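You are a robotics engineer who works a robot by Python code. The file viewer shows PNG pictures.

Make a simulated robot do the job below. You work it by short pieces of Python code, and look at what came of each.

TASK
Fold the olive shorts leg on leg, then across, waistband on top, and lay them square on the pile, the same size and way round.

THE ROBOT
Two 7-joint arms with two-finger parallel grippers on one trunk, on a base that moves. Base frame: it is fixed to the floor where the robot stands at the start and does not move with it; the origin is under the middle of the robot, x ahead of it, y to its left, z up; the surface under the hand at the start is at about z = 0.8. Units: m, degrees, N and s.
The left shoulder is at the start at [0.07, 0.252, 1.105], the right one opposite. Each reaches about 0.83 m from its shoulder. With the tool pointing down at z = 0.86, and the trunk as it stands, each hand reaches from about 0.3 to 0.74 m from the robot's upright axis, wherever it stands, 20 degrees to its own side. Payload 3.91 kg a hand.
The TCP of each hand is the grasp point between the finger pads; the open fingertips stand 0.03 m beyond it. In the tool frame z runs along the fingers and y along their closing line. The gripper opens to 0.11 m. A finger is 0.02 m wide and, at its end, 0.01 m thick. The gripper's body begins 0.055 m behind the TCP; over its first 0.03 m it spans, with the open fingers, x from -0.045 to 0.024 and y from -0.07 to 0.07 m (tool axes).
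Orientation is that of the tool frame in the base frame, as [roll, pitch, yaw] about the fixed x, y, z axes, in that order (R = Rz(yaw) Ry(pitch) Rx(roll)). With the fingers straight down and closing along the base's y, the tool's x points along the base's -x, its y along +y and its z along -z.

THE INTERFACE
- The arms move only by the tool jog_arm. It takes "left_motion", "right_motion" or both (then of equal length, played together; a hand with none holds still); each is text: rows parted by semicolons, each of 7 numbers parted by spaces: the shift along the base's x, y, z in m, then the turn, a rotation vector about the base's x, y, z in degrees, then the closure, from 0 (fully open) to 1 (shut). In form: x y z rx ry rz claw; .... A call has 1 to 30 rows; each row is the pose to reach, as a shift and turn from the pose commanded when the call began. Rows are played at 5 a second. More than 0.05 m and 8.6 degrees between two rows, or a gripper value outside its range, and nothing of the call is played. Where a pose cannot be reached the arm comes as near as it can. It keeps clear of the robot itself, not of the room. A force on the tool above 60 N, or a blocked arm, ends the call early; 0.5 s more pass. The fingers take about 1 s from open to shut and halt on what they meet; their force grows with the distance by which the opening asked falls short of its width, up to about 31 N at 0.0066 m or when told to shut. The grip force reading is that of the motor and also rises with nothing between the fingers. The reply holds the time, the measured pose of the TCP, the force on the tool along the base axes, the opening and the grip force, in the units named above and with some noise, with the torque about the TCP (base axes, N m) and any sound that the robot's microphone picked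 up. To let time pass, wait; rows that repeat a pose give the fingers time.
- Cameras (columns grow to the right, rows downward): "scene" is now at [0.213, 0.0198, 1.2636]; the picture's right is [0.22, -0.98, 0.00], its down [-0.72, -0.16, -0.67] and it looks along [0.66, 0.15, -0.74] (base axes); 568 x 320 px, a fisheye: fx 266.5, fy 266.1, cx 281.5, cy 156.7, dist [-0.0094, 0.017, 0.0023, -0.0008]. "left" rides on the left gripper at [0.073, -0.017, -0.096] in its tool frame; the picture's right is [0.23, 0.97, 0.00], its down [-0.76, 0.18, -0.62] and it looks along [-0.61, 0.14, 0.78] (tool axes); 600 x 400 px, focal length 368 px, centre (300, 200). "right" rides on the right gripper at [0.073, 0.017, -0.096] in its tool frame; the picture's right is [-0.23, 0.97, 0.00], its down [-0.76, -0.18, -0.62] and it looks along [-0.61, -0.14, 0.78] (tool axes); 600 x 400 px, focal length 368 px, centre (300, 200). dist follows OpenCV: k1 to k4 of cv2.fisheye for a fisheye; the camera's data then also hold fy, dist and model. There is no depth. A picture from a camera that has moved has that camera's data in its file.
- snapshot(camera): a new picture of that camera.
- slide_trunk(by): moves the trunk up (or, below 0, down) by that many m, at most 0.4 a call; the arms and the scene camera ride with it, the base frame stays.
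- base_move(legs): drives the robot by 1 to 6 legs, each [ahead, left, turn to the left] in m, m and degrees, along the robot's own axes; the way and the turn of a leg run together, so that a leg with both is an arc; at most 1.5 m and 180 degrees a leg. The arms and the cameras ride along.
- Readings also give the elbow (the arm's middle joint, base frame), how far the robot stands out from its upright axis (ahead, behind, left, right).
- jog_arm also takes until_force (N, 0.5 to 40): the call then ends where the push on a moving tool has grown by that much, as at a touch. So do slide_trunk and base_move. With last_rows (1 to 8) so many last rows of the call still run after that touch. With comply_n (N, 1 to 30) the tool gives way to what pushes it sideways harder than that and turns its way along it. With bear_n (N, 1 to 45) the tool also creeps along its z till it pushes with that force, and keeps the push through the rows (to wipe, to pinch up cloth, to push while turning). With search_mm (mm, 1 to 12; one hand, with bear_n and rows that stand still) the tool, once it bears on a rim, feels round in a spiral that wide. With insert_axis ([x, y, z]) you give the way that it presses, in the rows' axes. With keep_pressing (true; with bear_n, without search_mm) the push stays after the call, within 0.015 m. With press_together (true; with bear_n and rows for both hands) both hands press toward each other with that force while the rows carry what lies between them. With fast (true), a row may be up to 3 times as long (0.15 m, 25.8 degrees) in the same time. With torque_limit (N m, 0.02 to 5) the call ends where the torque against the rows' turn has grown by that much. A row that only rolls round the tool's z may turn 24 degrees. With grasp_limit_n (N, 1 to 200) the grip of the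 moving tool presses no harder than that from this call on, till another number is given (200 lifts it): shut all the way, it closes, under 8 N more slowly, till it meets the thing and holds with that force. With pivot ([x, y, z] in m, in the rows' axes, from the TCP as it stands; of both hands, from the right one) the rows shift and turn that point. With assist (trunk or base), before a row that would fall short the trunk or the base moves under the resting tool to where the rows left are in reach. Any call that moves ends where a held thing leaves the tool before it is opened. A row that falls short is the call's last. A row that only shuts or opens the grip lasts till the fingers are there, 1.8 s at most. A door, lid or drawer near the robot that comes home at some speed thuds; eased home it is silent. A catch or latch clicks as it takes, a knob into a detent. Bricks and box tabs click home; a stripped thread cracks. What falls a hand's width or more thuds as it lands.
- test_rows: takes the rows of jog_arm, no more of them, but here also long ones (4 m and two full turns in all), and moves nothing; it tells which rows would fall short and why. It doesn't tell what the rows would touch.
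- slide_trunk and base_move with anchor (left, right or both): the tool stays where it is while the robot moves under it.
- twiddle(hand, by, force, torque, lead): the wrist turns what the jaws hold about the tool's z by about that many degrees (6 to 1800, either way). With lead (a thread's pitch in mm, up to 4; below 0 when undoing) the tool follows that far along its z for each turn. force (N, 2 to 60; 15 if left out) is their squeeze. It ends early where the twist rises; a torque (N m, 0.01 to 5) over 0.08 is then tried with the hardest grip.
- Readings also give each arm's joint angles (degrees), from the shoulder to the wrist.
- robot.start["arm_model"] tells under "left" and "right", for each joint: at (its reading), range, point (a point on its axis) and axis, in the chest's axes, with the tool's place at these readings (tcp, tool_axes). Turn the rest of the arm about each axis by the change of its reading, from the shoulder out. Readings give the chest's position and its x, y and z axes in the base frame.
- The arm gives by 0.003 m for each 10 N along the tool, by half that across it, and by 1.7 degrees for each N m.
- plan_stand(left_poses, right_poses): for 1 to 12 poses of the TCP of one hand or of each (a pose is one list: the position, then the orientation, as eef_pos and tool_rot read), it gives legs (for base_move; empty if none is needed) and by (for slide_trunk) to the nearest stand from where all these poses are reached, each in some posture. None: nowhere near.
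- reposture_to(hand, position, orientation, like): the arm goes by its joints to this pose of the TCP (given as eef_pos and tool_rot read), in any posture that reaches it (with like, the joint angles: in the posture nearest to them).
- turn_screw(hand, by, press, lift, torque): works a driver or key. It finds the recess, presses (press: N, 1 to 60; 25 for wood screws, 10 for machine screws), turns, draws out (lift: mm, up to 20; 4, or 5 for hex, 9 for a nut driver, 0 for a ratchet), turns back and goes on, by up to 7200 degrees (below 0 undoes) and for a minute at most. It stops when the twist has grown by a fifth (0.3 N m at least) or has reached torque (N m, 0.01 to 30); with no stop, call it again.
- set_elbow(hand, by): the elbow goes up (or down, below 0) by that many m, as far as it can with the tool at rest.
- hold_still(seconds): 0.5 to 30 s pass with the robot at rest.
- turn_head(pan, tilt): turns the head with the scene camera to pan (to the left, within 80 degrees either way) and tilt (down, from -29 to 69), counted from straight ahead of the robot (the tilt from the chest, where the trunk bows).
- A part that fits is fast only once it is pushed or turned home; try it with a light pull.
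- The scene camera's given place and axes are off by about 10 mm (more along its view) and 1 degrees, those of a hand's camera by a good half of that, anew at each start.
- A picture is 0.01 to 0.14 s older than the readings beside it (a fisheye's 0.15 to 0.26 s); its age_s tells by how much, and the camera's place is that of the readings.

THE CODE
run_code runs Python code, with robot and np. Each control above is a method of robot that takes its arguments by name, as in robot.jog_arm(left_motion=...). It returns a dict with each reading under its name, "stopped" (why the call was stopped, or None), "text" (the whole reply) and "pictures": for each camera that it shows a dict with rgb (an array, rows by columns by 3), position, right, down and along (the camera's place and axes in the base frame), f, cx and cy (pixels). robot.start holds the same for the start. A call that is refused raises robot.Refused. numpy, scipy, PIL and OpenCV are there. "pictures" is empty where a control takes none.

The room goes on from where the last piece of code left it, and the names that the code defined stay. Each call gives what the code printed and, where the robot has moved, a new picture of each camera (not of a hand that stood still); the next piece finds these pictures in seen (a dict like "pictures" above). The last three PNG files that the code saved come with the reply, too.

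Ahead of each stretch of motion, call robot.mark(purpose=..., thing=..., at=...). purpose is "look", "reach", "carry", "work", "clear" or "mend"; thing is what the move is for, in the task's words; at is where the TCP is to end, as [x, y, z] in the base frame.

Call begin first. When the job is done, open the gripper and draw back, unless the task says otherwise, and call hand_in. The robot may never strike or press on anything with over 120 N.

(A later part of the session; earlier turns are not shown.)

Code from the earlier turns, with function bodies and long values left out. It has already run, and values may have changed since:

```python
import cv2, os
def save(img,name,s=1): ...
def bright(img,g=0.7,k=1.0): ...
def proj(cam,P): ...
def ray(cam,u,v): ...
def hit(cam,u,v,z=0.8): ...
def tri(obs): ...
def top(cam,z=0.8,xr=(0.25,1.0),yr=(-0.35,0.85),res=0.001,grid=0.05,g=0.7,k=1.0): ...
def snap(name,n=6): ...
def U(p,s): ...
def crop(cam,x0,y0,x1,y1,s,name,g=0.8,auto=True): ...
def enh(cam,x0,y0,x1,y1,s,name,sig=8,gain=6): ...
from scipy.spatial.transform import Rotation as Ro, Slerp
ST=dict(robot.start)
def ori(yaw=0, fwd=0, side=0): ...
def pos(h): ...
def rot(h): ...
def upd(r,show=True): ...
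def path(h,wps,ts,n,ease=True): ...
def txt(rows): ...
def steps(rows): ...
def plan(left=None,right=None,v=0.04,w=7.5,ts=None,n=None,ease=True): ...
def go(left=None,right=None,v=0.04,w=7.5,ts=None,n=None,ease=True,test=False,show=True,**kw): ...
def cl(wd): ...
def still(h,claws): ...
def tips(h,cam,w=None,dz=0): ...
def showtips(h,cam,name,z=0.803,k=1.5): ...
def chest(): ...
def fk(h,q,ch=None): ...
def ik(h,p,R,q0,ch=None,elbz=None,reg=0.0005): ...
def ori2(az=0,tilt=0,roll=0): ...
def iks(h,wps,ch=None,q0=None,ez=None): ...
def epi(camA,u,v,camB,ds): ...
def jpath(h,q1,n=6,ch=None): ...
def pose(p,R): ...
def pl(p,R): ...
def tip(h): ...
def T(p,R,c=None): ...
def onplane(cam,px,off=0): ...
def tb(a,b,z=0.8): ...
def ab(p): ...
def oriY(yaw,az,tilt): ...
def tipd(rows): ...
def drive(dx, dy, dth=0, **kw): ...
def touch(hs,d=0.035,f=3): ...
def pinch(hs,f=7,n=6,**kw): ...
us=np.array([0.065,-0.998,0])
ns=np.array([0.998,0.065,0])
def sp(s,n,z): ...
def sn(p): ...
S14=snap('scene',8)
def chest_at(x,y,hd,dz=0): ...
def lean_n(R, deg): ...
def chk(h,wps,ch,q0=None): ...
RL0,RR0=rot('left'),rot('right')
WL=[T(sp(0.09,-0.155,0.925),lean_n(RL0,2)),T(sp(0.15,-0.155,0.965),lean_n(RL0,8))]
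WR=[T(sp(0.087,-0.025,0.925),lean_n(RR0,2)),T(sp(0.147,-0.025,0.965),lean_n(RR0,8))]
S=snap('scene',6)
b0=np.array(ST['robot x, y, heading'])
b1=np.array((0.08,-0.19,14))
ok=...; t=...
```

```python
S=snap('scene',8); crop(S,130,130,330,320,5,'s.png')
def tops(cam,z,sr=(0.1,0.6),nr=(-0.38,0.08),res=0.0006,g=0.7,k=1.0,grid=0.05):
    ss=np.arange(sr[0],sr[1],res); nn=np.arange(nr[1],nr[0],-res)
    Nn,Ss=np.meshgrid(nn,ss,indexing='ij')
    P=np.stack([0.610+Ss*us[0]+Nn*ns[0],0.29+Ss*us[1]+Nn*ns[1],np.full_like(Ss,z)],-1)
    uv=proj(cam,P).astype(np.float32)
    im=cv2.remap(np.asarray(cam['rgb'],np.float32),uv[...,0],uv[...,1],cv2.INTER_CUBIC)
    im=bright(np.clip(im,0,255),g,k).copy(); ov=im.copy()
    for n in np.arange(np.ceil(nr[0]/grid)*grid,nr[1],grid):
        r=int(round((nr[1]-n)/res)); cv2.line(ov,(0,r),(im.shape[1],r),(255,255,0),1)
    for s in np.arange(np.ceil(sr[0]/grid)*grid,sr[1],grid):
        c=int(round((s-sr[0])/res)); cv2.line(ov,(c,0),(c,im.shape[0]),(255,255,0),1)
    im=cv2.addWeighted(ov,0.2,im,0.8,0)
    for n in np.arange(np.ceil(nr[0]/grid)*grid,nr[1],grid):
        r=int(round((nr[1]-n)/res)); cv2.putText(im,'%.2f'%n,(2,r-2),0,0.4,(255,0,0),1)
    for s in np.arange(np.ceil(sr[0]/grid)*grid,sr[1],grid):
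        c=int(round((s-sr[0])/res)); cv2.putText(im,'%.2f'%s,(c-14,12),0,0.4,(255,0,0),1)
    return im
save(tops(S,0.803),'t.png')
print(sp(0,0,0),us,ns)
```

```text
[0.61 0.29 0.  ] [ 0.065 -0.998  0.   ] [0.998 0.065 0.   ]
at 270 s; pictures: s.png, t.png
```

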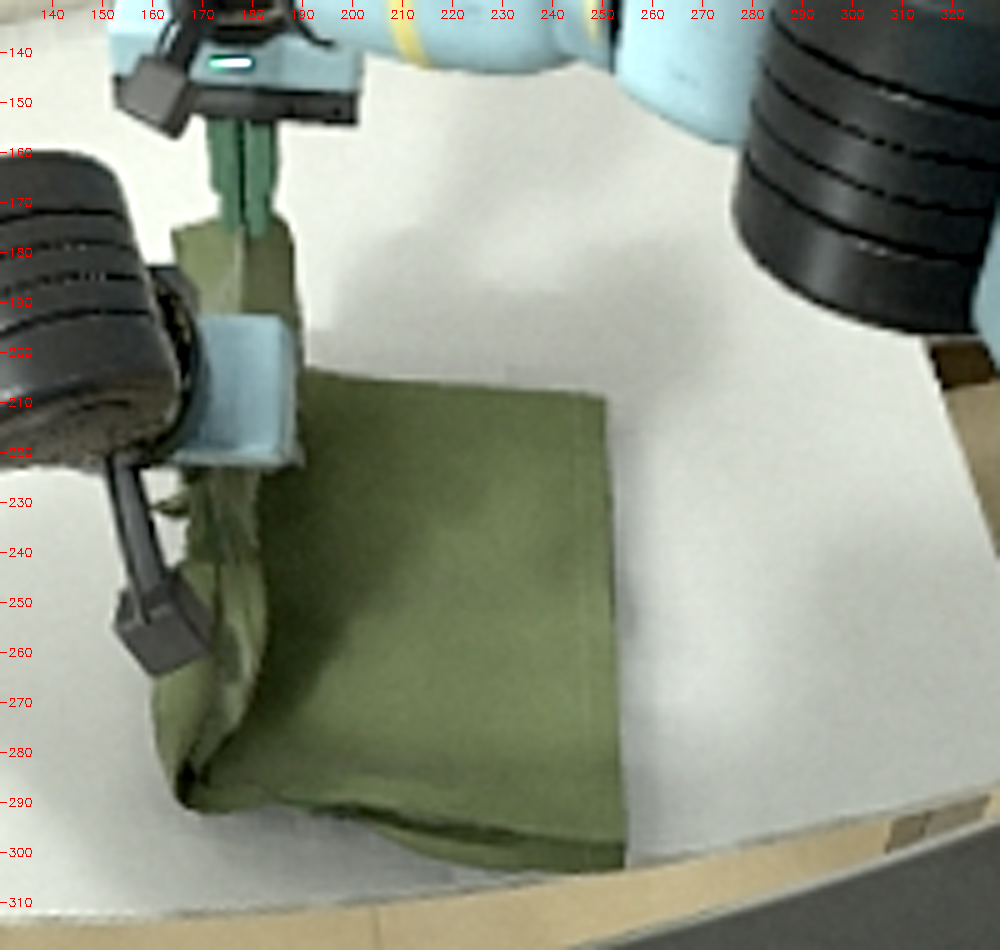

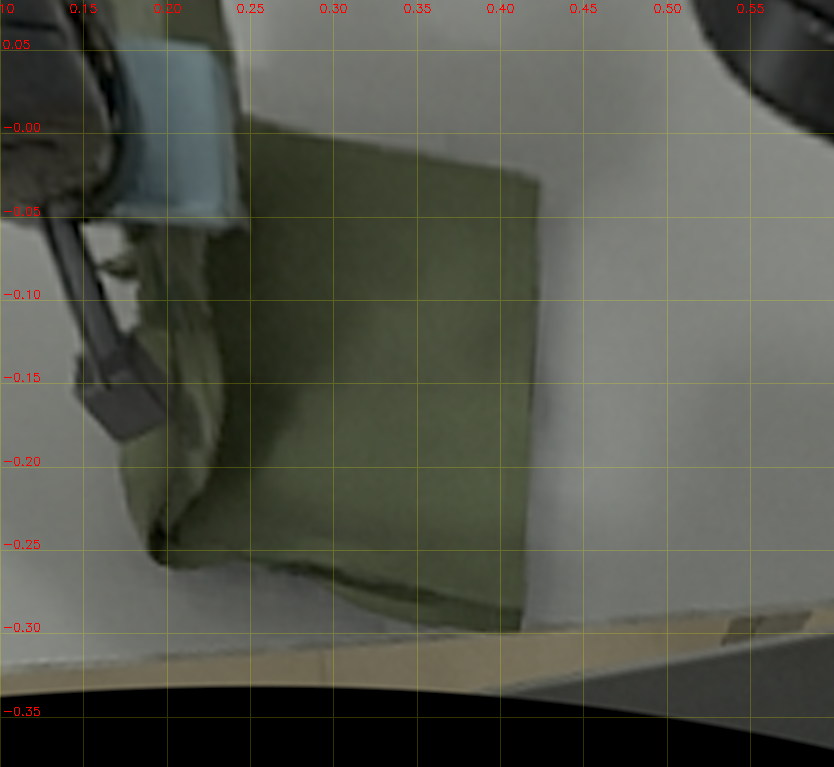

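```python
robot.mark(purpose='work',thing='olive shorts (cross fold, waistband over the legs)',at=[0.475,-0.16,0.855])
WL=[T(sp(0.33,-0.155,0.925),lean_n(RL0,24)),T(sp(0.385,-0.155,0.875),lean_n(RL0,37)),T(sp(0.42,-0.155,0.838),lean_n(RL0,45))]
WR=[T(sp(0.327,-0.024,0.925),lean_n(RR0,22)),T(sp(0.382,-0.024,0.875),lean_n(RR0,34)),T(sp(0.418,-0.024,0.838),lean_n(RR0,41))]
t=go(left=WL,right=WR,v=0.025,w=5,test=True)
if 'every row' in t['text']:
    go(left=WL,right=WR,v=0.025,w=5)
    print(sn(tip('left')),sn(tip('right')))
    S=snap('scene',8); crop(S,130,130,330,320,5,'s.png'); save(tops(S,0.812),'t.png')
```

```text
12 rows; left hand would fall short: row 11, 12 (row 11: the arm would meet the robot's body; short by 0.006 m and 1.0 degrees; no clear posture reaches the last pose from here; it does with the base -0.071 m ahead and -0.071 to the left; it does with the tool turned by [-14.0, 3.0, -4.0] degrees about the base axes; with assist the robot looks for a place from which the rows are in reach)
at 270 s; pictures: scene
```

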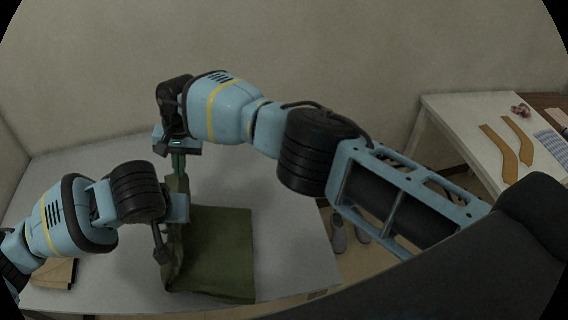

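```python
for lean in (38,34,30):
    WL=[T(sp(0.33,-0.155,0.925),lean_n(RL0,8+(lean-8)*0.45)),T(sp(0.385,-0.155,0.875),lean_n(RL0,8+(lean-8)*0.8)),T(sp(0.42,-0.155,0.838),lean_n(RL0,lean))]
    WR=[T(sp(0.327,-0.024,0.925),lean_n(RR0,20)),T(sp(0.382,-0.024,0.875),lean_n(RR0,31)),T(sp(0.418,-0.024,0.838),lean_n(RR0,38))]
    print(lean); t=go(left=WL,right=WR,v=0.025,w=5,test=True)
    t=go(left=WL+[T(sp(0.48,-0.155,0.86),lean_n(RL0,lean-15))],right=WR+[T(sp(0.48,-0.024,0.86),lean_n(RR0,30))],v=0.025,w=5,test=True)
```

```text
38
12 rows; every row is in reach
17 rows; every row is in reach
34
12 rows; every row is in reach
17 rows; every row is in reach
30
12 rows; every row is in reach
17 rows; every row is in reach
at 270 s; pictures: scene
```

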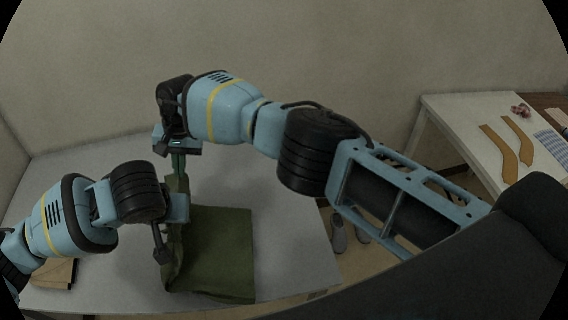

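```python
lean=38
WL=[T(sp(0.33,-0.155,0.925),lean_n(RL0,8+(lean-8)*0.45)),T(sp(0.385,-0.155,0.875),lean_n(RL0,8+(lean-8)*0.8)),T(sp(0.42,-0.155,0.838),lean_n(RL0,lean))]
WR=[T(sp(0.327,-0.024,0.925),lean_n(RR0,20)),T(sp(0.382,-0.024,0.875),lean_n(RR0,31)),T(sp(0.418,-0.024,0.838),lean_n(RR0,38))]
go(left=WL,right=WR,v=0.025,w=5)
print(sn(tip('left')),sn(tip('right')))
S=snap('scene',8); crop(S,130,130,330,320,5,'s.png'); save(tops(S,0.812),'t.png')
```

```text
t 273.3 stopped: None
  left [0.4722, -0.1568, 0.86] [140.2, 17.3, 170.2] F [0.4, 0.6, -0.5] w 0.0075 g 20.4
  right [0.6169, -0.1495, 0.8596] [135.5, -3.6, -172.9] F [0.3, 0.3, -0.3] w 0.0025 g 31.0
   left joints allow a turn about the tool's z of: [30.0, -110.0] | right joints allow a turn about the tool's z of: [330.0, -10.0]
[ 0.42  -0.155  0.838] [ 0.418 -0.024  0.838]
at 273 s; pictures: scene, right, left, s.png, t.png
```

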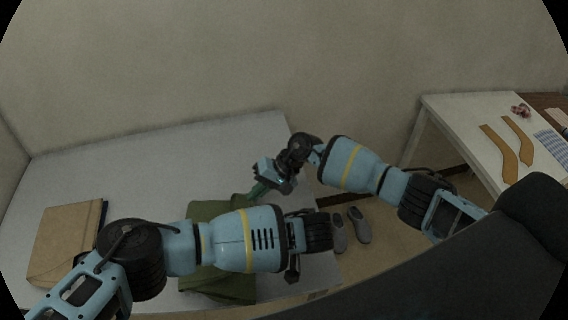

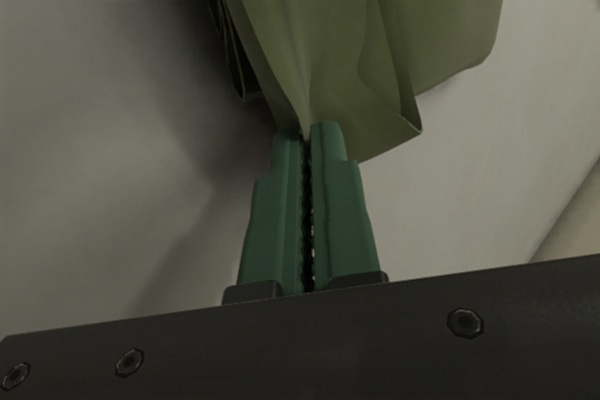

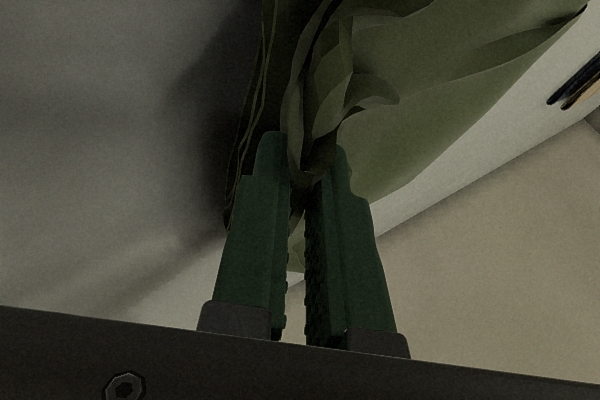

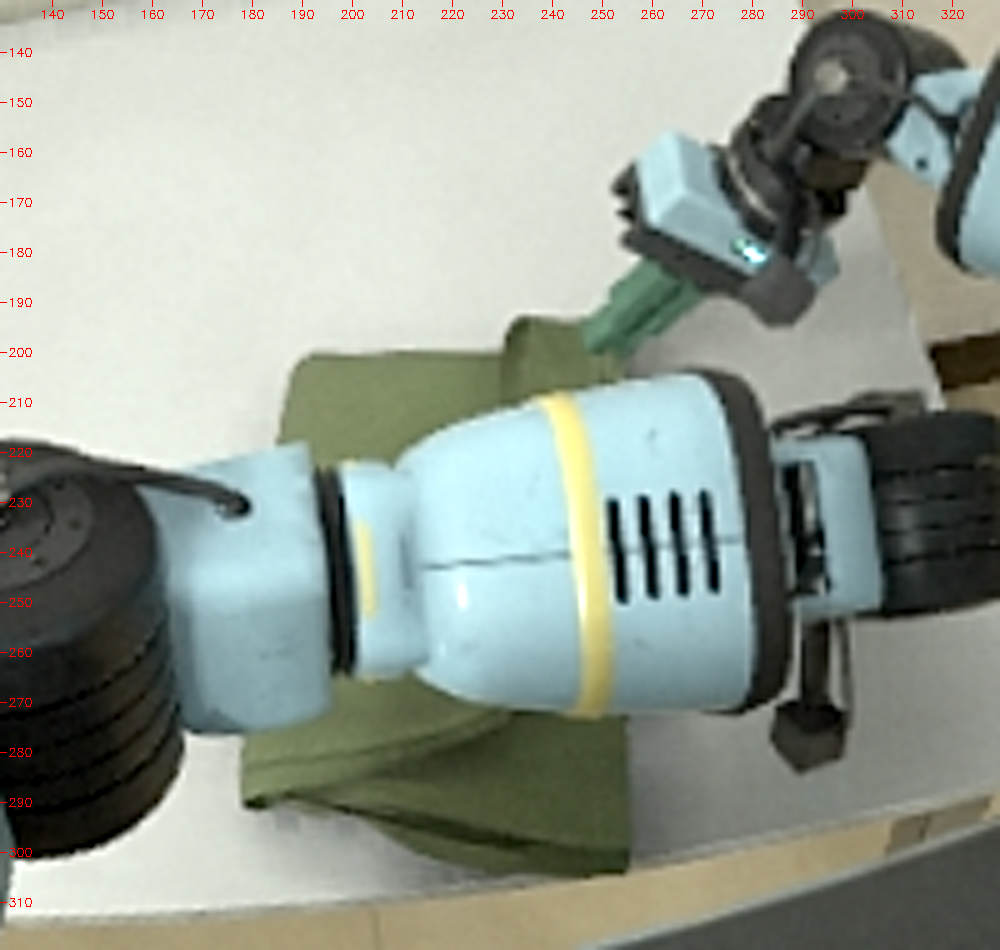

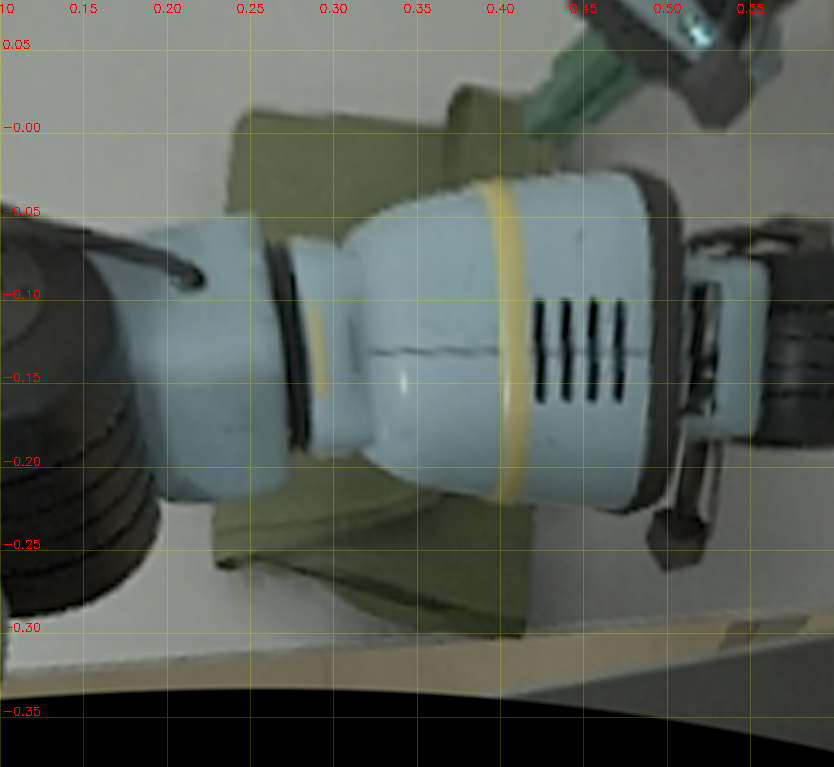

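```python
robot.mark(purpose='clear',thing='waistband of the olive shorts',at=[0.477,-0.235,0.88])
WL=[T(sp(0.424,-0.155,0.834),lean_n(RL0,38),cl(0.022)),T(sp(0.46,-0.155,0.836),lean_n(RL0,30),cl(0.03)),T(sp(0.505,-0.155,0.855),lean_n(RL0,18),cl(0.04))]
WR=[T(sp(0.422,-0.024,0.834),lean_n(RR0,38),cl(0.018)),T(sp(0.46,-0.024,0.836),lean_n(RR0,34),cl(0.026)),T(sp(0.505,-0.024,0.855),lean_n(RR0,26),cl(0.04))]
kw=dict(left=WL,right=WR,ts=np.array([3,6,9.]),n=11,ease=False)
t=go(**kw,test=True)
if 'every row' in t['text']:
    go(**kw)
    S=snap('scene',8); crop(S,130,130,330,320,5,'s.png')
    L=snap('left',6); R=snap('right',6)
    save(bright(L['rgb'],0.6),'l.png',1.5); save(bright(R['rgb'],0.6),'r.png',1.5)
```

```text
11 rows; left hand would fall short: row 6, 7, 8, 9, 10, 11 (row 6: the arm would meet the robot's body; short by 0.009 m and 2.0 degrees; the last pose is in reach with the trunk moved by -0.05 m; with assist the robot looks for a place from which the rows are in reach)
at 273 s; pictures: scene
```

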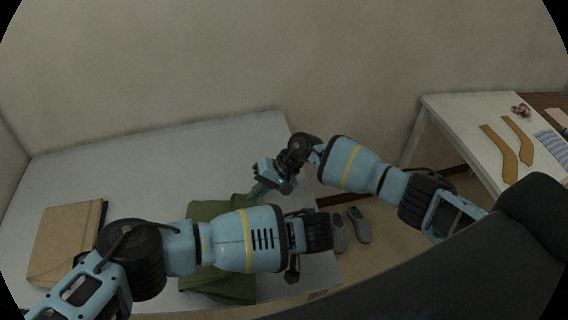

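```python
WL=[T(sp(0.424,-0.155,0.835),lean_n(RL0,35),cl(0.022)),T(sp(0.46,-0.155,0.838),lean_n(RL0,22),cl(0.03)),T(sp(0.505,-0.155,0.858),lean_n(RL0,8),cl(0.04))]
kw=dict(left=WL,right=WR,ts=np.array([3,6,9.]),n=11,ease=False)
t=go(**kw,test=True)
if 'every row' in t['text']:
    go(**kw)
    S=snap('scene',8); crop(S,130,130,330,320,5,'s.png')
    L=snap('left',6); R=snap('right',6)
    save(bright(L['rgb'],0.6),'l.png',1.5); save(bright(R['rgb'],0.6),'r.png',1.5)
```

```text
11 rows; every row is in reach
t 276.2 stopped: None
  left [0.4771, -0.2288, 0.8852] [171.2, 22.2, -179.2] F [0.2, 0.1, 0.0] w 0.0403 g 0.1
  right [0.6224, -0.2317, 0.8797] [148.0, -4.2, -174.0] F [0.2, 0.1, -0.1] w 0.04 g 0.1
   left joints allow a turn about the tool's z of: [160.0, -110.0] | right joints allow a turn about the tool's z of: [320.0, -20.0]
at 276 s; pictures: scene, right, left, s.png, l.png, r.png
```

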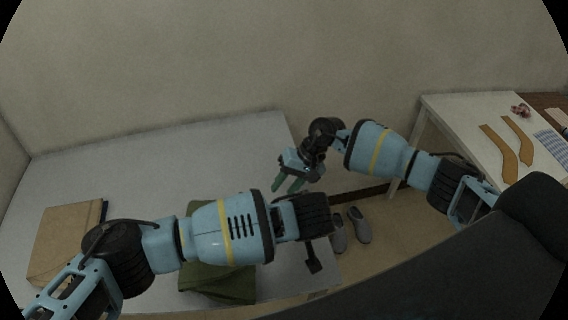

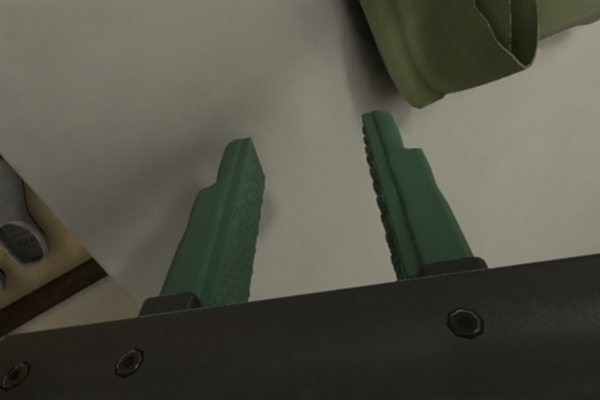

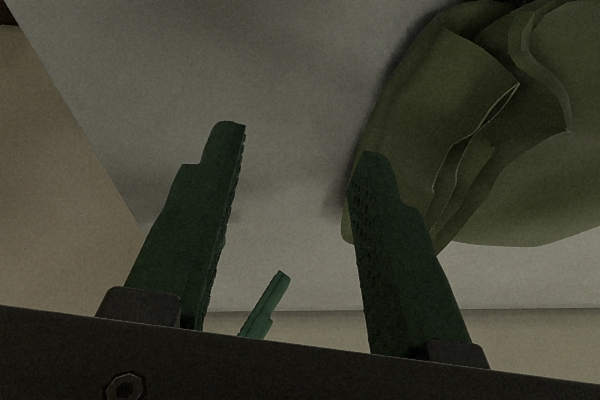

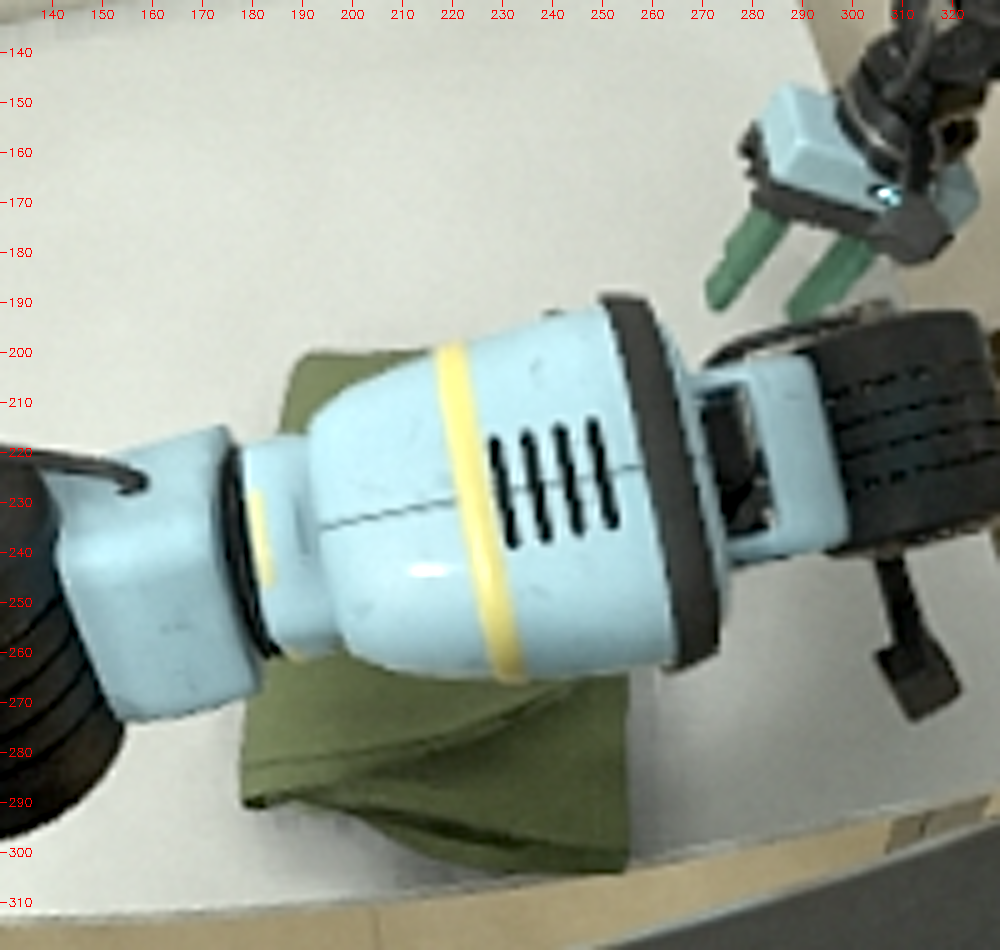

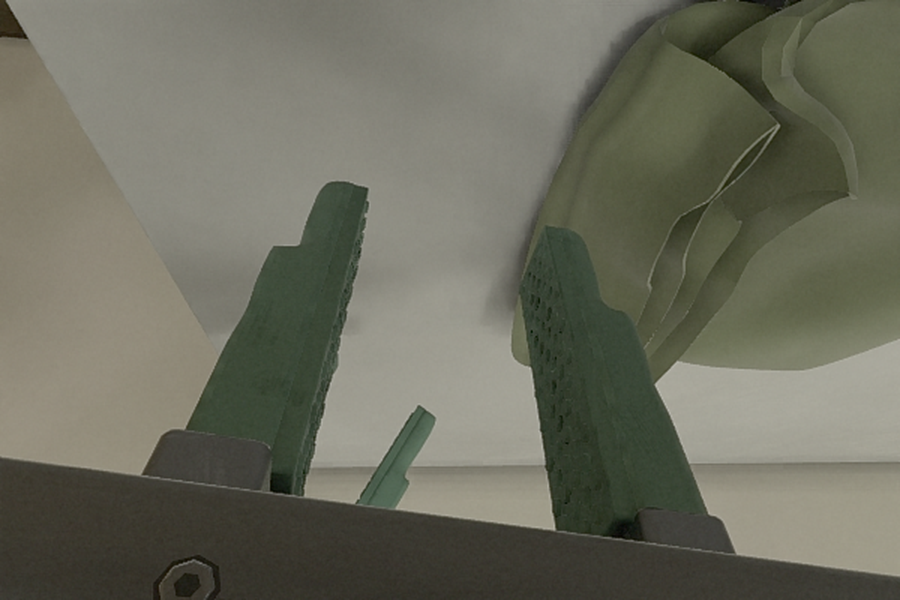

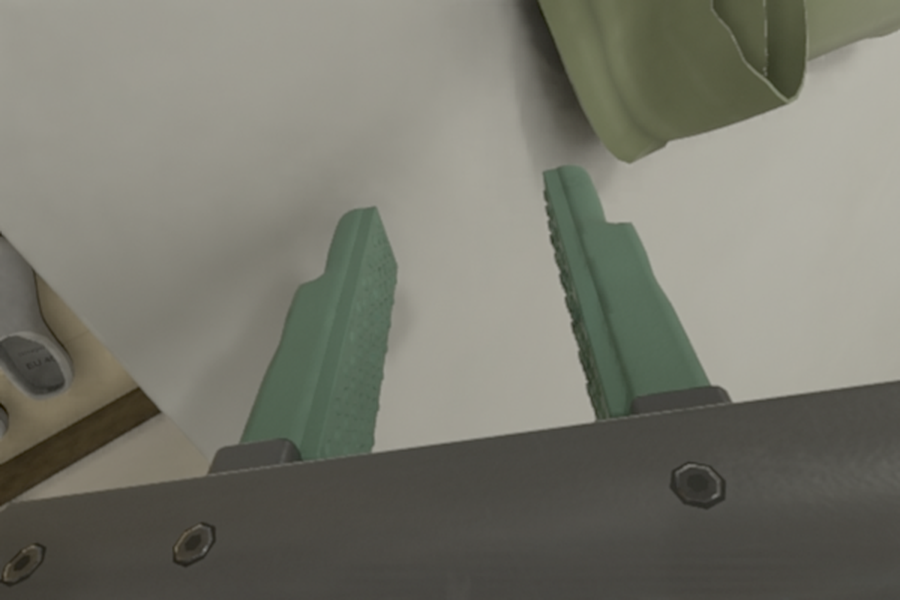

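```python
print(ST['stands out'],ST['left_elbow'],ST['right_elbow'])
for u,v in ((136,115),(100,178),(70,228)): print('S14 table left',hit(S14,u,v,0.8).round(3))
for u,v in ((31,159),(10,205),(283,110),(340,283),(30,312)): print('S',hit(S,u,v,0.8).round(3))
crop(S,0,170,140,320,7,'p.png')
PY=9.2
pn=np.array([np.cos(np.radians(PY)),np.sin(np.radians(PY)),0]); pu=np.array([np.sin(np.radians(PY)),-np.cos(np.radians(PY)),0])
def oriF(yaw,fw,side):
    # closing line across the fold; fw: fingers lean to the far side; side>0: fingers lean to the right (toward the packet)
    n=np.array([np.cos(np.radians(yaw)),np.sin(np.radians(yaw)),0])
    return Ro.from_rotvec(np.radians(-side)*n)*oriY(yaw,yaw,fw)
F0=np.array([0.595,0.638,0.835])
for base in [(0.07,0.28,38),(0.07,0.32,45),(0.06,0.36,45),(0.07,0.32,55)]:
    ch=chest_at(*base)
    for fw,side in ((20,15),(30,15),(30,25)):
        s=''
        for h,n,q0 in (('left',-0.245,[68.9,6,-89.7,96.9,40.6,-81,65.1]),('right',-0.03,[71.7,27.1,-74.5,76.4,-107.1,82.3,-106.8])):
            wps=[T(F0+pn*n+pu*0.27+[0,0,0.26],oriF(PY,fw,0)),T(F0+pn*n+pu*0.13+[0,0,0.13],oriF(PY,fw,side/2)),T(F0+pn*n+pu*0.02,oriF(PY,fw,side))]
            o=chk(h,wps,ch,np.array(q0))
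            s+='\n    %s q0 %s q %s e %s el %s %s'%(h[0],o[0][0].round(0),o[-1][0].round(0),np.round([x[1] for x in o],3),o[0][3].round(2),o[-1][3].round(2))
        print(base,fw,side,s)
```

```text
[0.56, 0.28, 0.32, 0.5] [0.3211, 0.035, 1.0999] [0.4179, -0.5351, 1.0893]
S14 table left [0.903 0.989 0.8  ]
S14 table left [0.534 0.901 0.8  ]
S14 table left [0.314 0.88  0.8  ]
S [0.883 0.953 0.8  ]
S [0.612 0.9   0.8  ]
S [ 1.085 -0.262  0.8  ]
S [ 0.373 -0.348  0.8  ]
S [0.233 0.533 0.8  ]
(0.07, 0.28, 38) 20 15 
    l q0 [  85.  -13.  -74.  106.   61. -110.   79.] q [ 59.  35. -80. 105.  53. -61.  44.] e [0. 0. 0.] el [0.23 0.59 1.19] [-0.    0.76  1.08]
    r q0 [  88.   48.  -69.  112. -112.  105.  -93.] q [  76.  -21.  -87.   11. -131.   74. -113.] e [0.    0.    0.009] el [0.56 0.06 1.22] [0.36 0.37 1.14]
(0.07, 0.28, 38) 30 15 
    l q0 [  83.  -12.  -76.  113.   50. -110.   82.] q [ 60.  39. -87. 110.  40. -51.  55.] e [0. 0. 0.] el [0.23 0.6  1.18] [-0.02  0.77  1.08]
    r q0 [  87.   48.  -71.  119. -122.  105.  -89.] q [  73.  -22.  -89.   12. -140.   73. -107.] e [0.    0.    0.001] el [0.56 0.05 1.22] [0.35 0.37 1.13]
(0.07, 0.28, 38) 30 25 
    l q0 [  83.  -12.  -76.  113.   50. -110.   82.] q [ 56.  41. -82. 107.  52. -42.  46.] e [0. 0. 0.] el [0.23 0.6  1.18] [-0.04  0.77  1.08]
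    r q0 [  87.   48.  -71.  119. -122.  105.  -89.] q [  73.  -23.  -90.   13. -143.   78. -110.] e [0.    0.    0.017] el [0.56 0.05 1.22] [0.35 0.38 1.13]
(0.07, 0.32, 45) 20 15 
    l q0 [  92.  -23.  -79.   98.   66. -101.   80.] q [ 68.  24. -93. 102.  55. -57.  50.] e [0. 0. 0.] el [0.22 0.6  1.23] [0.01 0.78 1.1 ]
    r q0 [  84.   65.  -65.  125. -108.  104.  -91.] q [  74.    7.  -86.   54. -132.   89.  -96.] e [0. 0. 0.] el [0.57 0.06 1.23] [0.48 0.36 1.12]
(0.07, 0.32, 45) 30 15 
    l q0 [  83.  -23.  -79.  106.   49. -107.   80.] q [ 62.  28. -91. 107.  39. -53.  56.] e [0. 0. 0.] el [0.21 0.6  1.18] [-0.02  0.77  1.07]
    r q0 [  82.   65.  -66.  131. -119.  105.  -87.] q [  72.    8.  -88.   60. -142.   91.  -90.] e [0. 0. 0.] el [0.57 0.06 1.22] [0.48 0.35 1.11]
(0.07, 0.32, 45) 30 25 
    l q0 [  83.  -23.  -79.  106.   49. -107.   80.] q [ 58.  31. -86. 105.  50. -45.  47.] e [0. 0. 0.] el [0.21 0.6  1.18] [-0.04  0.77  1.06]
    r q0 [  82.   65.  -66.  131. -119.  105.  -87.] q [  73.   -1.  -91.   46. -141.   94.  -97.] e [0. 0. 0.] el [0.57 0.06 1.22] [0.44 0.38 1.11]
(0.06, 0.36, 45) 20 15 
    l q0 [114. -23. -90.  97.  83. -76.  87.] q [  89.   13. -119.  102.   57.  -40.   73.] e [0.016 0.    0.   ] el [0.2  0.63 1.34] [0.08 0.81 1.19]
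    r q0 [  83.   73.  -63.  128. -107.  101.  -95.] q [  72.   15.  -86.   66. -133.   92.  -93.] e [0. 0. 0.] el [0.55 0.05 1.24] [0.5  0.36 1.11]
(0.06, 0.36, 45) 30 15 
    l q0 [111. -23. -90. 103.  70. -80.  94.] q [  85.   16. -119.  107.   34.  -42.   89.] e [0.014 0.    0.   ] el [0.2  0.64 1.32] [0.06 0.82 1.17]
    r q0 [  81.   74.  -65.  135. -118.  101.  -90.] q [  70.   16.  -88.   72. -143.   93.  -87.] e [0. 0. 0.] el [0.55 0.05 1.23] [0.49 0.35 1.1 ]
(0.06, 0.36, 45) 30 25 
    l q0 [111. -23. -90. 103.  70. -80.  94.] q [  82.   21. -117.  105.   37.  -31.   84.] e [0.014 0.    0.   ] el [0.2  0.64 1.32] [0.04 0.83 1.15]
    r q0 [  81.   74.  -65.  135. -118.  101.  -90.] q [  71.    9.  -90.   61. -141.   98.  -94.] e [0. 0. 0.] el [0.55 0.05 1.23] [0.47 0.38 1.11]
(0.07, 0.32, 55) 20 15 
    l q0 [115. -23. -90.  99.  84. -73.  79.] q [  88.    8. -117.   93.   70.  -38.   52.] e [0.016 0.    0.   ] el [0.16 0.61 1.34] [0.04 0.75 1.18]
    r q0 [  82.   82.  -63.  133. -104.  101.  -87.] q [  72.   23.  -85.   70. -130.   93.  -87.] e [0. 0. 0.] el [0.59 0.06 1.25] [0.53 0.36 1.12]
(0.07, 0.32, 55) 30 15 
    l q0 [112. -23. -90. 105.  70. -76.  87.] q [  87.   12. -119.   99.   46.  -33.   71.] e [0.011 0.    0.   ] el [0.16 0.62 1.33] [0.02 0.76 1.17]
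    r q0 [  80.   82.  -64.  140. -115.  103.  -82.] q [  70.   22.  -87.   74. -141.   95.  -82.] e [0. 0. 0.] el [0.59 0.06 1.25] [0.52 0.36 1.11]
(0.07, 0.32, 55) 30 25 
    l q0 [112. -23. -90. 105.  70. -76.  87.] q [  87.   14. -121.   96.   59.  -21.   63.] e [0.011 0.    0.   ] el [0.16 0.62 1.33] [0.01 0.77 1.18]
    r q0 [  80.   82.  -64.  140. -115.  103.  -82.] q [  71.   16.  -90.   64. -138.  100.  -88.] e [0. 0. 0.] el [0.59 0.06 1.25] [0.5  0.39 1.11]
at 276 s; pictures: p.png
```

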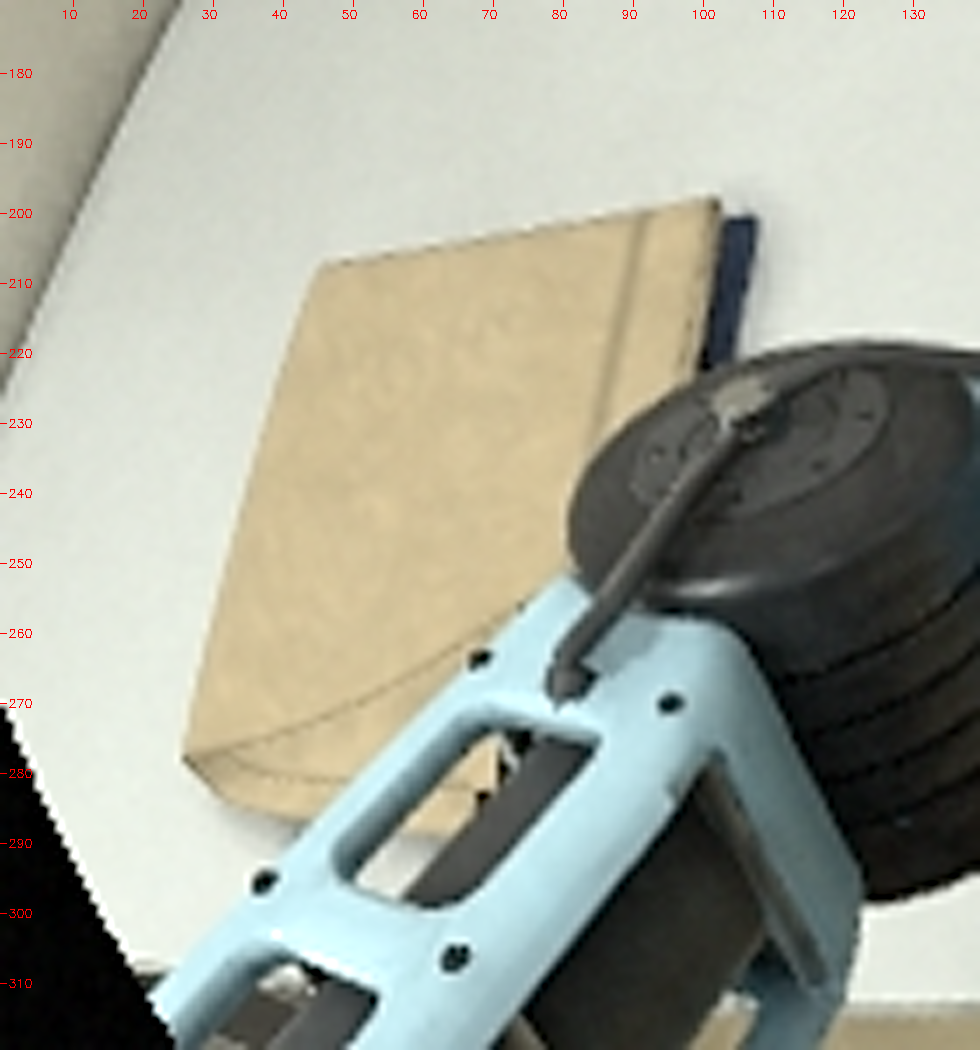

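```python
def wall_clear(p): # distance to the line of the table's left edge
    a=np.array([0.314,0.87]); nrm=np.array([np.sin(np.radians(7.4)),-np.cos(np.radians(7.4))]); return float((p[:2]-a)@nrm)
qL0=np.array([68.9,6,-89.7,96.9,40.6,-81,65.1]); qR0=np.array([71.7,27.1,-74.5,76.4,-107.1,82.3,-106.8])
for base in [(0.06,0.24,42),(0.06,0.27,42),(0.06,0.24,48),(0.06,0.27,48),(0.03,0.27,48),(0.06,0.22,54)]:
    ch=chest_at(*base); s=''
    for h,n,q0,fw,side in (('left',-0.245,qL0,10,12),('right',-0.03,qR0,28,12)):
        wps=[T(F0+pn*n+pu*0.27+[0,0,0.27],oriF(PY,fw,0)),T(F0+pn*n+pu*0.13+[0,0,0.13],oriF(PY,fw,side/2)),T(F0+pn*n+pu*0.02,oriF(PY,fw,side))]
        o=chk(h,wps,ch,np.array(q0))
        s+='\n    %s q0 %s q %s e %s el %s wall %.3f'%(h[0],o[0][0].round(0),o[-1][0].round(0),np.round([x[1] for x in o],3),o[-1][3].round(2),wall_clear(o[-1][3]))
    print(base,s)
```

```text
(0.06, 0.24, 42) 
    l q0 [  88.  -13.  -70.   95.   71. -109.   68.] q [ 62.  25. -76.  89.  64. -73.  28.] e [0. 0. 0.] el [0.01 0.69 1.08] wall 0.137
    r q0 [  89.   47.  -70.  114. -120.  106.  -90.] q [  75.  -20.  -86.   11. -138.   69. -107.] e [0.    0.    0.011] el [0.35 0.35 1.14] wall 0.520
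(0.06, 0.27, 42) 
    l q0 [  87.  -18.  -70.   93.   69. -110.   70.] q [ 62.  24. -77.  92.  61. -73.  33.] e [0. 0. 0.] el [0.02 0.72 1.07] wall 0.114
    r q0 [  87.   52.  -69.  119. -119.  106.  -90.] q [  74.  -10.  -88.   28. -139.   77. -101.] e [0. 0. 0.] el [0.39 0.35 1.13] wall 0.524
(0.06, 0.24, 48) 
    l q0 [  87.  -19.  -71.   91.   70. -108.   64.] q [ 63.  18. -76.  83.  64. -74.  23.] e [0. 0. 0.] el [0.01 0.67 1.08] wall 0.162
    r q0 [  87.   55.  -68.  120. -119.  108.  -86.] q [  75.   -9.  -86.   24. -138.   77. -101.] e [0. 0. 0.] el [0.39 0.35 1.13] wall 0.522
(0.06, 0.27, 48) 
    l q0 [  87.  -23.  -71.   89.   68. -109.   66.] q [ 63.  16. -78.  86.  62. -74.  28.] e [0. 0. 0.] el [0.01 0.69 1.07] wall 0.139
    r q0 [  85.   61.  -66.  124. -117.  107.  -87.] q [  73.    3.  -86.   46. -139.   84.  -94.] e [0. 0. 0.] el [0.45 0.34 1.12] wall 0.540
(0.03, 0.27, 48) 
    l q0 [100. -23. -80.  80.  81. -95.  64.] q [ 74.  12. -91.  78.  73. -64.  29.] e [0. 0. 0.] el [0.02 0.7  1.12] wall 0.134
    r q0 [  85.   62.  -66.  119. -118.  104.  -92.] q [  74.    2.  -85.   39. -139.   80.  -99.] e [0. 0. 0.] el [0.41 0.35 1.12] wall 0.532
(0.06, 0.22, 54) 
    l q0 [  88.  -21.  -71.   88.   69. -107.   57.] q [ 65.  10. -76.  73.  66. -74.  14.] e [0. 0. 0.] el [0.   0.62 1.08] wall 0.206
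    r q0 [  85.   61.  -66.  122. -118.  109.  -83.] q [  75.   -1.  -85.   31. -137.   80.  -97.] e [0. 0. 0.] el [0.42 0.35 1.13] wall 0.532
at 276 s; pictures: none, as the robot has not moved
```

```python
def back(w,b1):
    # pose now that the ride to stand b1 turns into pose w
    b0=np.array(ST['robot x, y, heading']); Rz=Ro.from_euler('z',b0[2]-b1[2],degrees=True)
    p=Rz.apply(np.array(w[0])-[b1[0],b1[1],0])+[b0[0],b0[1],0]
    return (p,Rz*w[1])+tuple(w[2:])
SY=np.degrees(np.arctan2(ns[1],ns[0])); print(SY)
OLp=oriF(SY-2,10,15); ORp=oriF(SY-2,28,15)
P=np.array([0.07,-0.09,41.5])
hl=T(sp(0.245,-0.225,0.895),OLp,cl(0.05)); hr=T(sp(0.255,-0.025,0.895),ORp,cl(0.05))
bl,br=back(hl,P),back(hr,P); print(bl[0],br[0],pos('left'),pos('right'))
ch=chest_at(*P)
for h,w,b,n,O in (('left',hl,bl,-0.225,OLp),('right',hr,br,-0.025,ORp)):
    o=chk(h,[b],chest()); q=o[0][0]
    o=chk(h,[w,T(sp(0.25,n,0.803),O),T(sp(0.28,n,0.95),O),T(sp(0.33,n,1.12),O)],ch,q)
    for x in o: print(h,x[0].round(0),round(x[1],3),x[3].round(2))
t=go(left=[bl],right=[br],v=0.035,test=True)
```

```text
3.7264258884414647
[ 0.42613956 -0.22734423  0.92353754] [ 0.59697318 -0.31368594  0.92058586] [ 0.4771 -0.2288  0.8852] [ 0.6224 -0.2317  0.8797]
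Traceback (most recent call last):
  File "code105", line 14, in <module>
    o=chk(h,[w,T(sp(0.25,n,0.803),O),T(sp(0.28,n,0.95),O),T(sp(0.33,n,1.12),O)],ch,q)
                 ~~^^^^^^^^^^^^^^
  File "code78", line 3, in sp
    def sp(s,n,z): p=O+s*us+n*ns; p[2]=z; return p
                     ~^~~~~
TypeError: unsupported operand type(s) for +: 'scipy.spatial.transform._rotation.Rotation' and 'float'
at 276 s; pictures: none, as the robot has not moved
```

```python
O=np.array([0.610,0.29,0.0])
for h,w,b,n,Oo in (('left',hl,bl,-0.225,OLp),('right',hr,br,-0.025,ORp)):
    o=chk(h,[b],chest()); q=o[0][0]
    o=chk(h,[w,T(sp(0.25,n,0.803),Oo),T(sp(0.28,n,0.95),Oo),T(sp(0.33,n,1.12),Oo)],ch,q)
    for x in o: print(h,x[0].round(0),round(x[1],3),x[3].round(2))
t=go(left=[bl],right=[br],v=0.035,test=True)
print(tipd(plan([bl],[br],0.035)))
```

```text
left [ 68.   4. -84.  95.  62. -78.  50.] 0.0 [0.13 0.29 1.09]
left [ 61.   2. -89.  85.  56. -68.  44.] 0.0 [0.12 0.27 1.05]
left [ 72.  -1. -81.  98.  65. -84.  56.] 0.0 [0.16 0.28 1.11]
left [ 87. -13. -68.  96.  78. -97.  65.] 0.0 [0.21 0.24 1.2 ]
right [  67.   33.  -78.   97. -142.  106.  -86.] 0.0 [ 0.54 -0.22  1.11]
right [  61.   29.  -82.   85. -148.   95.  -85.] 0.0 [ 0.52 -0.21  1.07]
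right [  70.   39.  -75.  106. -137.  112.  -86.] 0.0 [ 0.55 -0.25  1.13]
right [ 104.   50.  -88.  118. -108.  115.  -82.] 0.0 [ 0.58 -0.29  1.28]
12 rows; every row is in reach
[0.133 0.137 0.141 0.147 0.153 0.161 0.169 0.177 0.184 0.191 0.196 0.2  ]
at 276 s; pictures: scene
```

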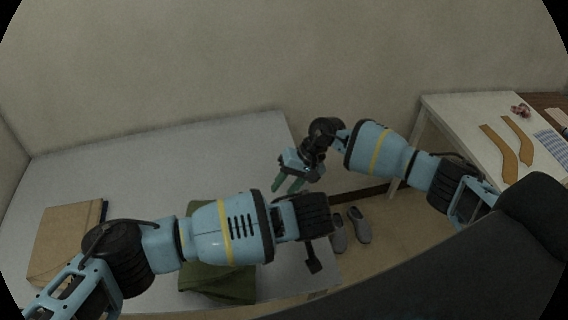

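```python
ORp=oriF(SY-2,24,15)
hr=T(sp(0.255,-0.025,0.895),ORp,cl(0.05)); br=back(hr,P)
robot.mark(purpose='reach',thing='cross fold of the olive shorts',at=[float(x) for x in hl[0].round(3)])
t=go(left=[bl],right=[br],v=0.04,test=True)
if 'every row' in t['text']:
    go(left=[bl],right=[br],v=0.04,show=False)
    b0=np.array(ST['robot x, y, heading']); d=P-b0; drive(d[0],d[1],d[2])
    print(sn(tip('left')),sn(tip('right')))
    S=snap('scene',8); L=snap('left',8); R=snap('right',8)
    crop(S,200,130,440,320,4,'s.png')
    save(bright(L['rgb'],0.6),'l.png',2); save(bright(R['rgb'],0.6),'r.png',2)
```

```text
11 rows; every row is in reach
t 281.0 stopped: None
  left [0.3956, 0.0407, 0.9238] [-164.5, 9.7, -175.2] F [0.2, 0.1, -0.3] w 0.0493 g 0.1
  right [0.5885, 0.0456, 0.9223] [-163.7, 23.3, -170.9] F [0.0, -0.1, -0.1] w 0.049 g 0.0
base [0.0712, -0.086, 41.9]
[ 0.243 -0.225  0.895] [ 0.25  -0.025  0.896]
at 281 s; pictures: scene, right, left, s.png, l.png, r.png
```

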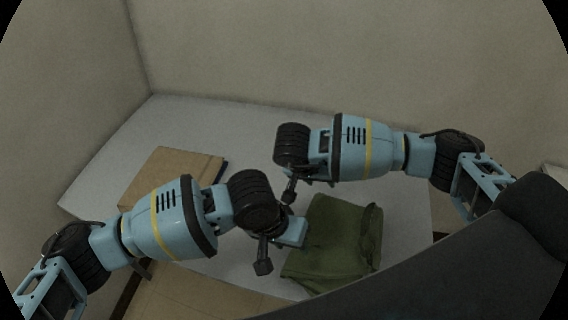

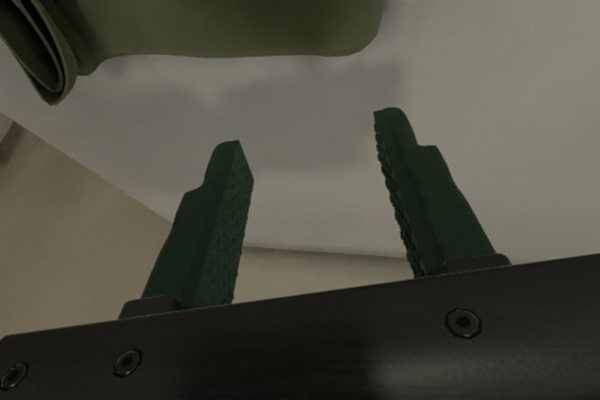

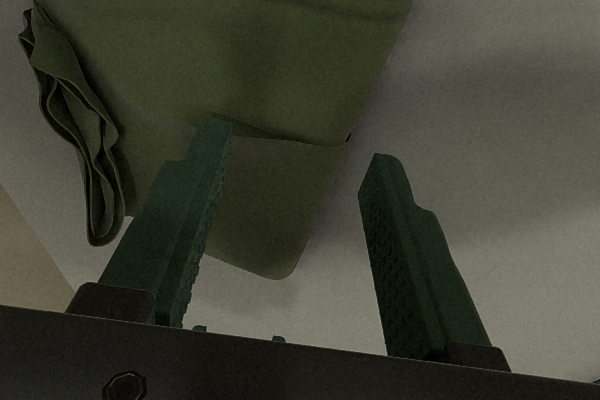

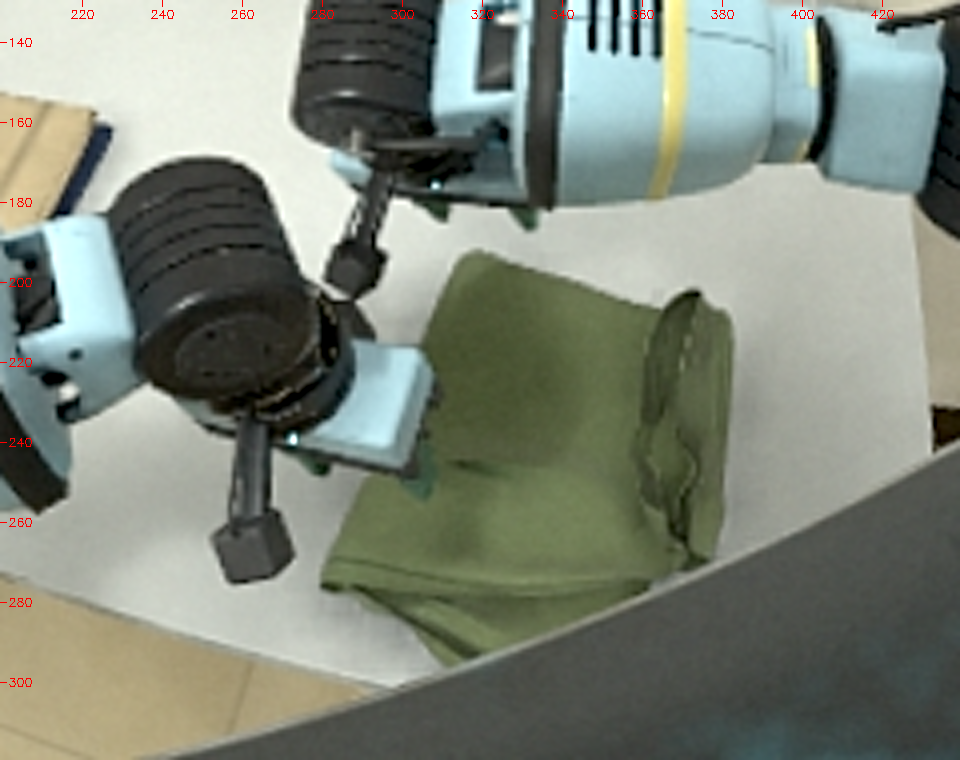

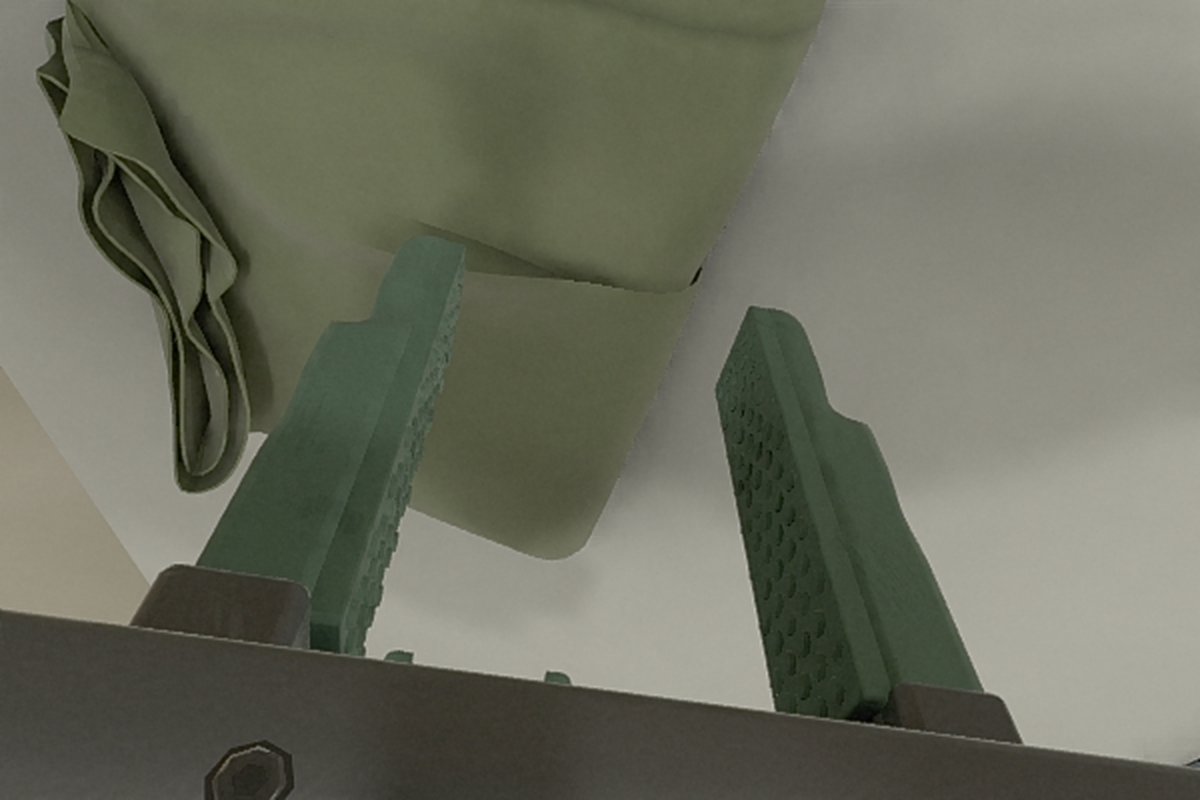

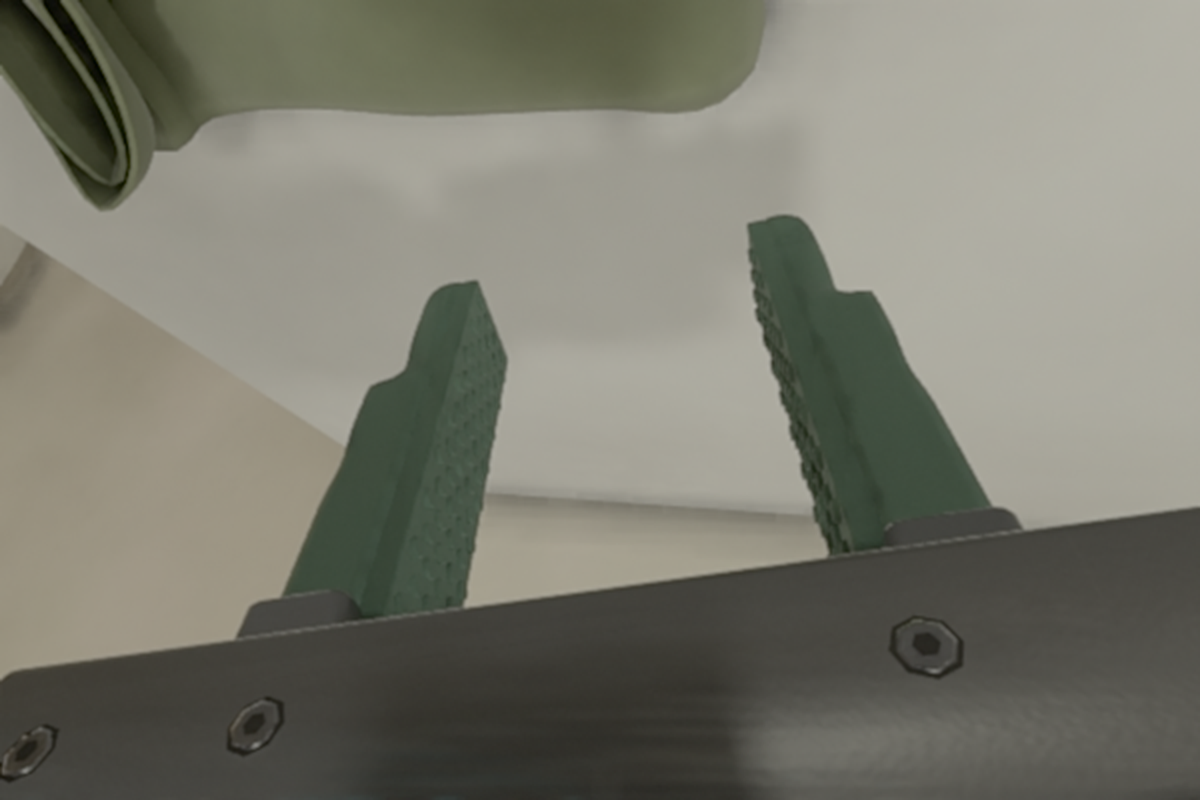

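```python
S20,L20,R20=S,L,R
a=tops(S,0.81,sr=(0.15,0.5),nr=(-0.33,0.06),res=0.0007)
b=tops(L,0.81,sr=(0.15,0.5),nr=(-0.33,0.06),res=0.0007,g=0.55)
c=tops(R,0.81,sr=(0.15,0.5),nr=(-0.33,0.06),res=0.0007,g=0.55)
save(np.hstack([a,b,c]),'t.png')
print('far nose',sn(tri([(L,290,272),(R,374,38),(S,315.5,194)])[0]) if isinstance(tri([(L,290,272),(R,374,38)]),tuple) else sn(tri([(L,290,272),(R,374,38),(S,315.5,194)])))
```

```text
far nose [0.232 0.011 0.801]
at 281 s; pictures: t.png
```

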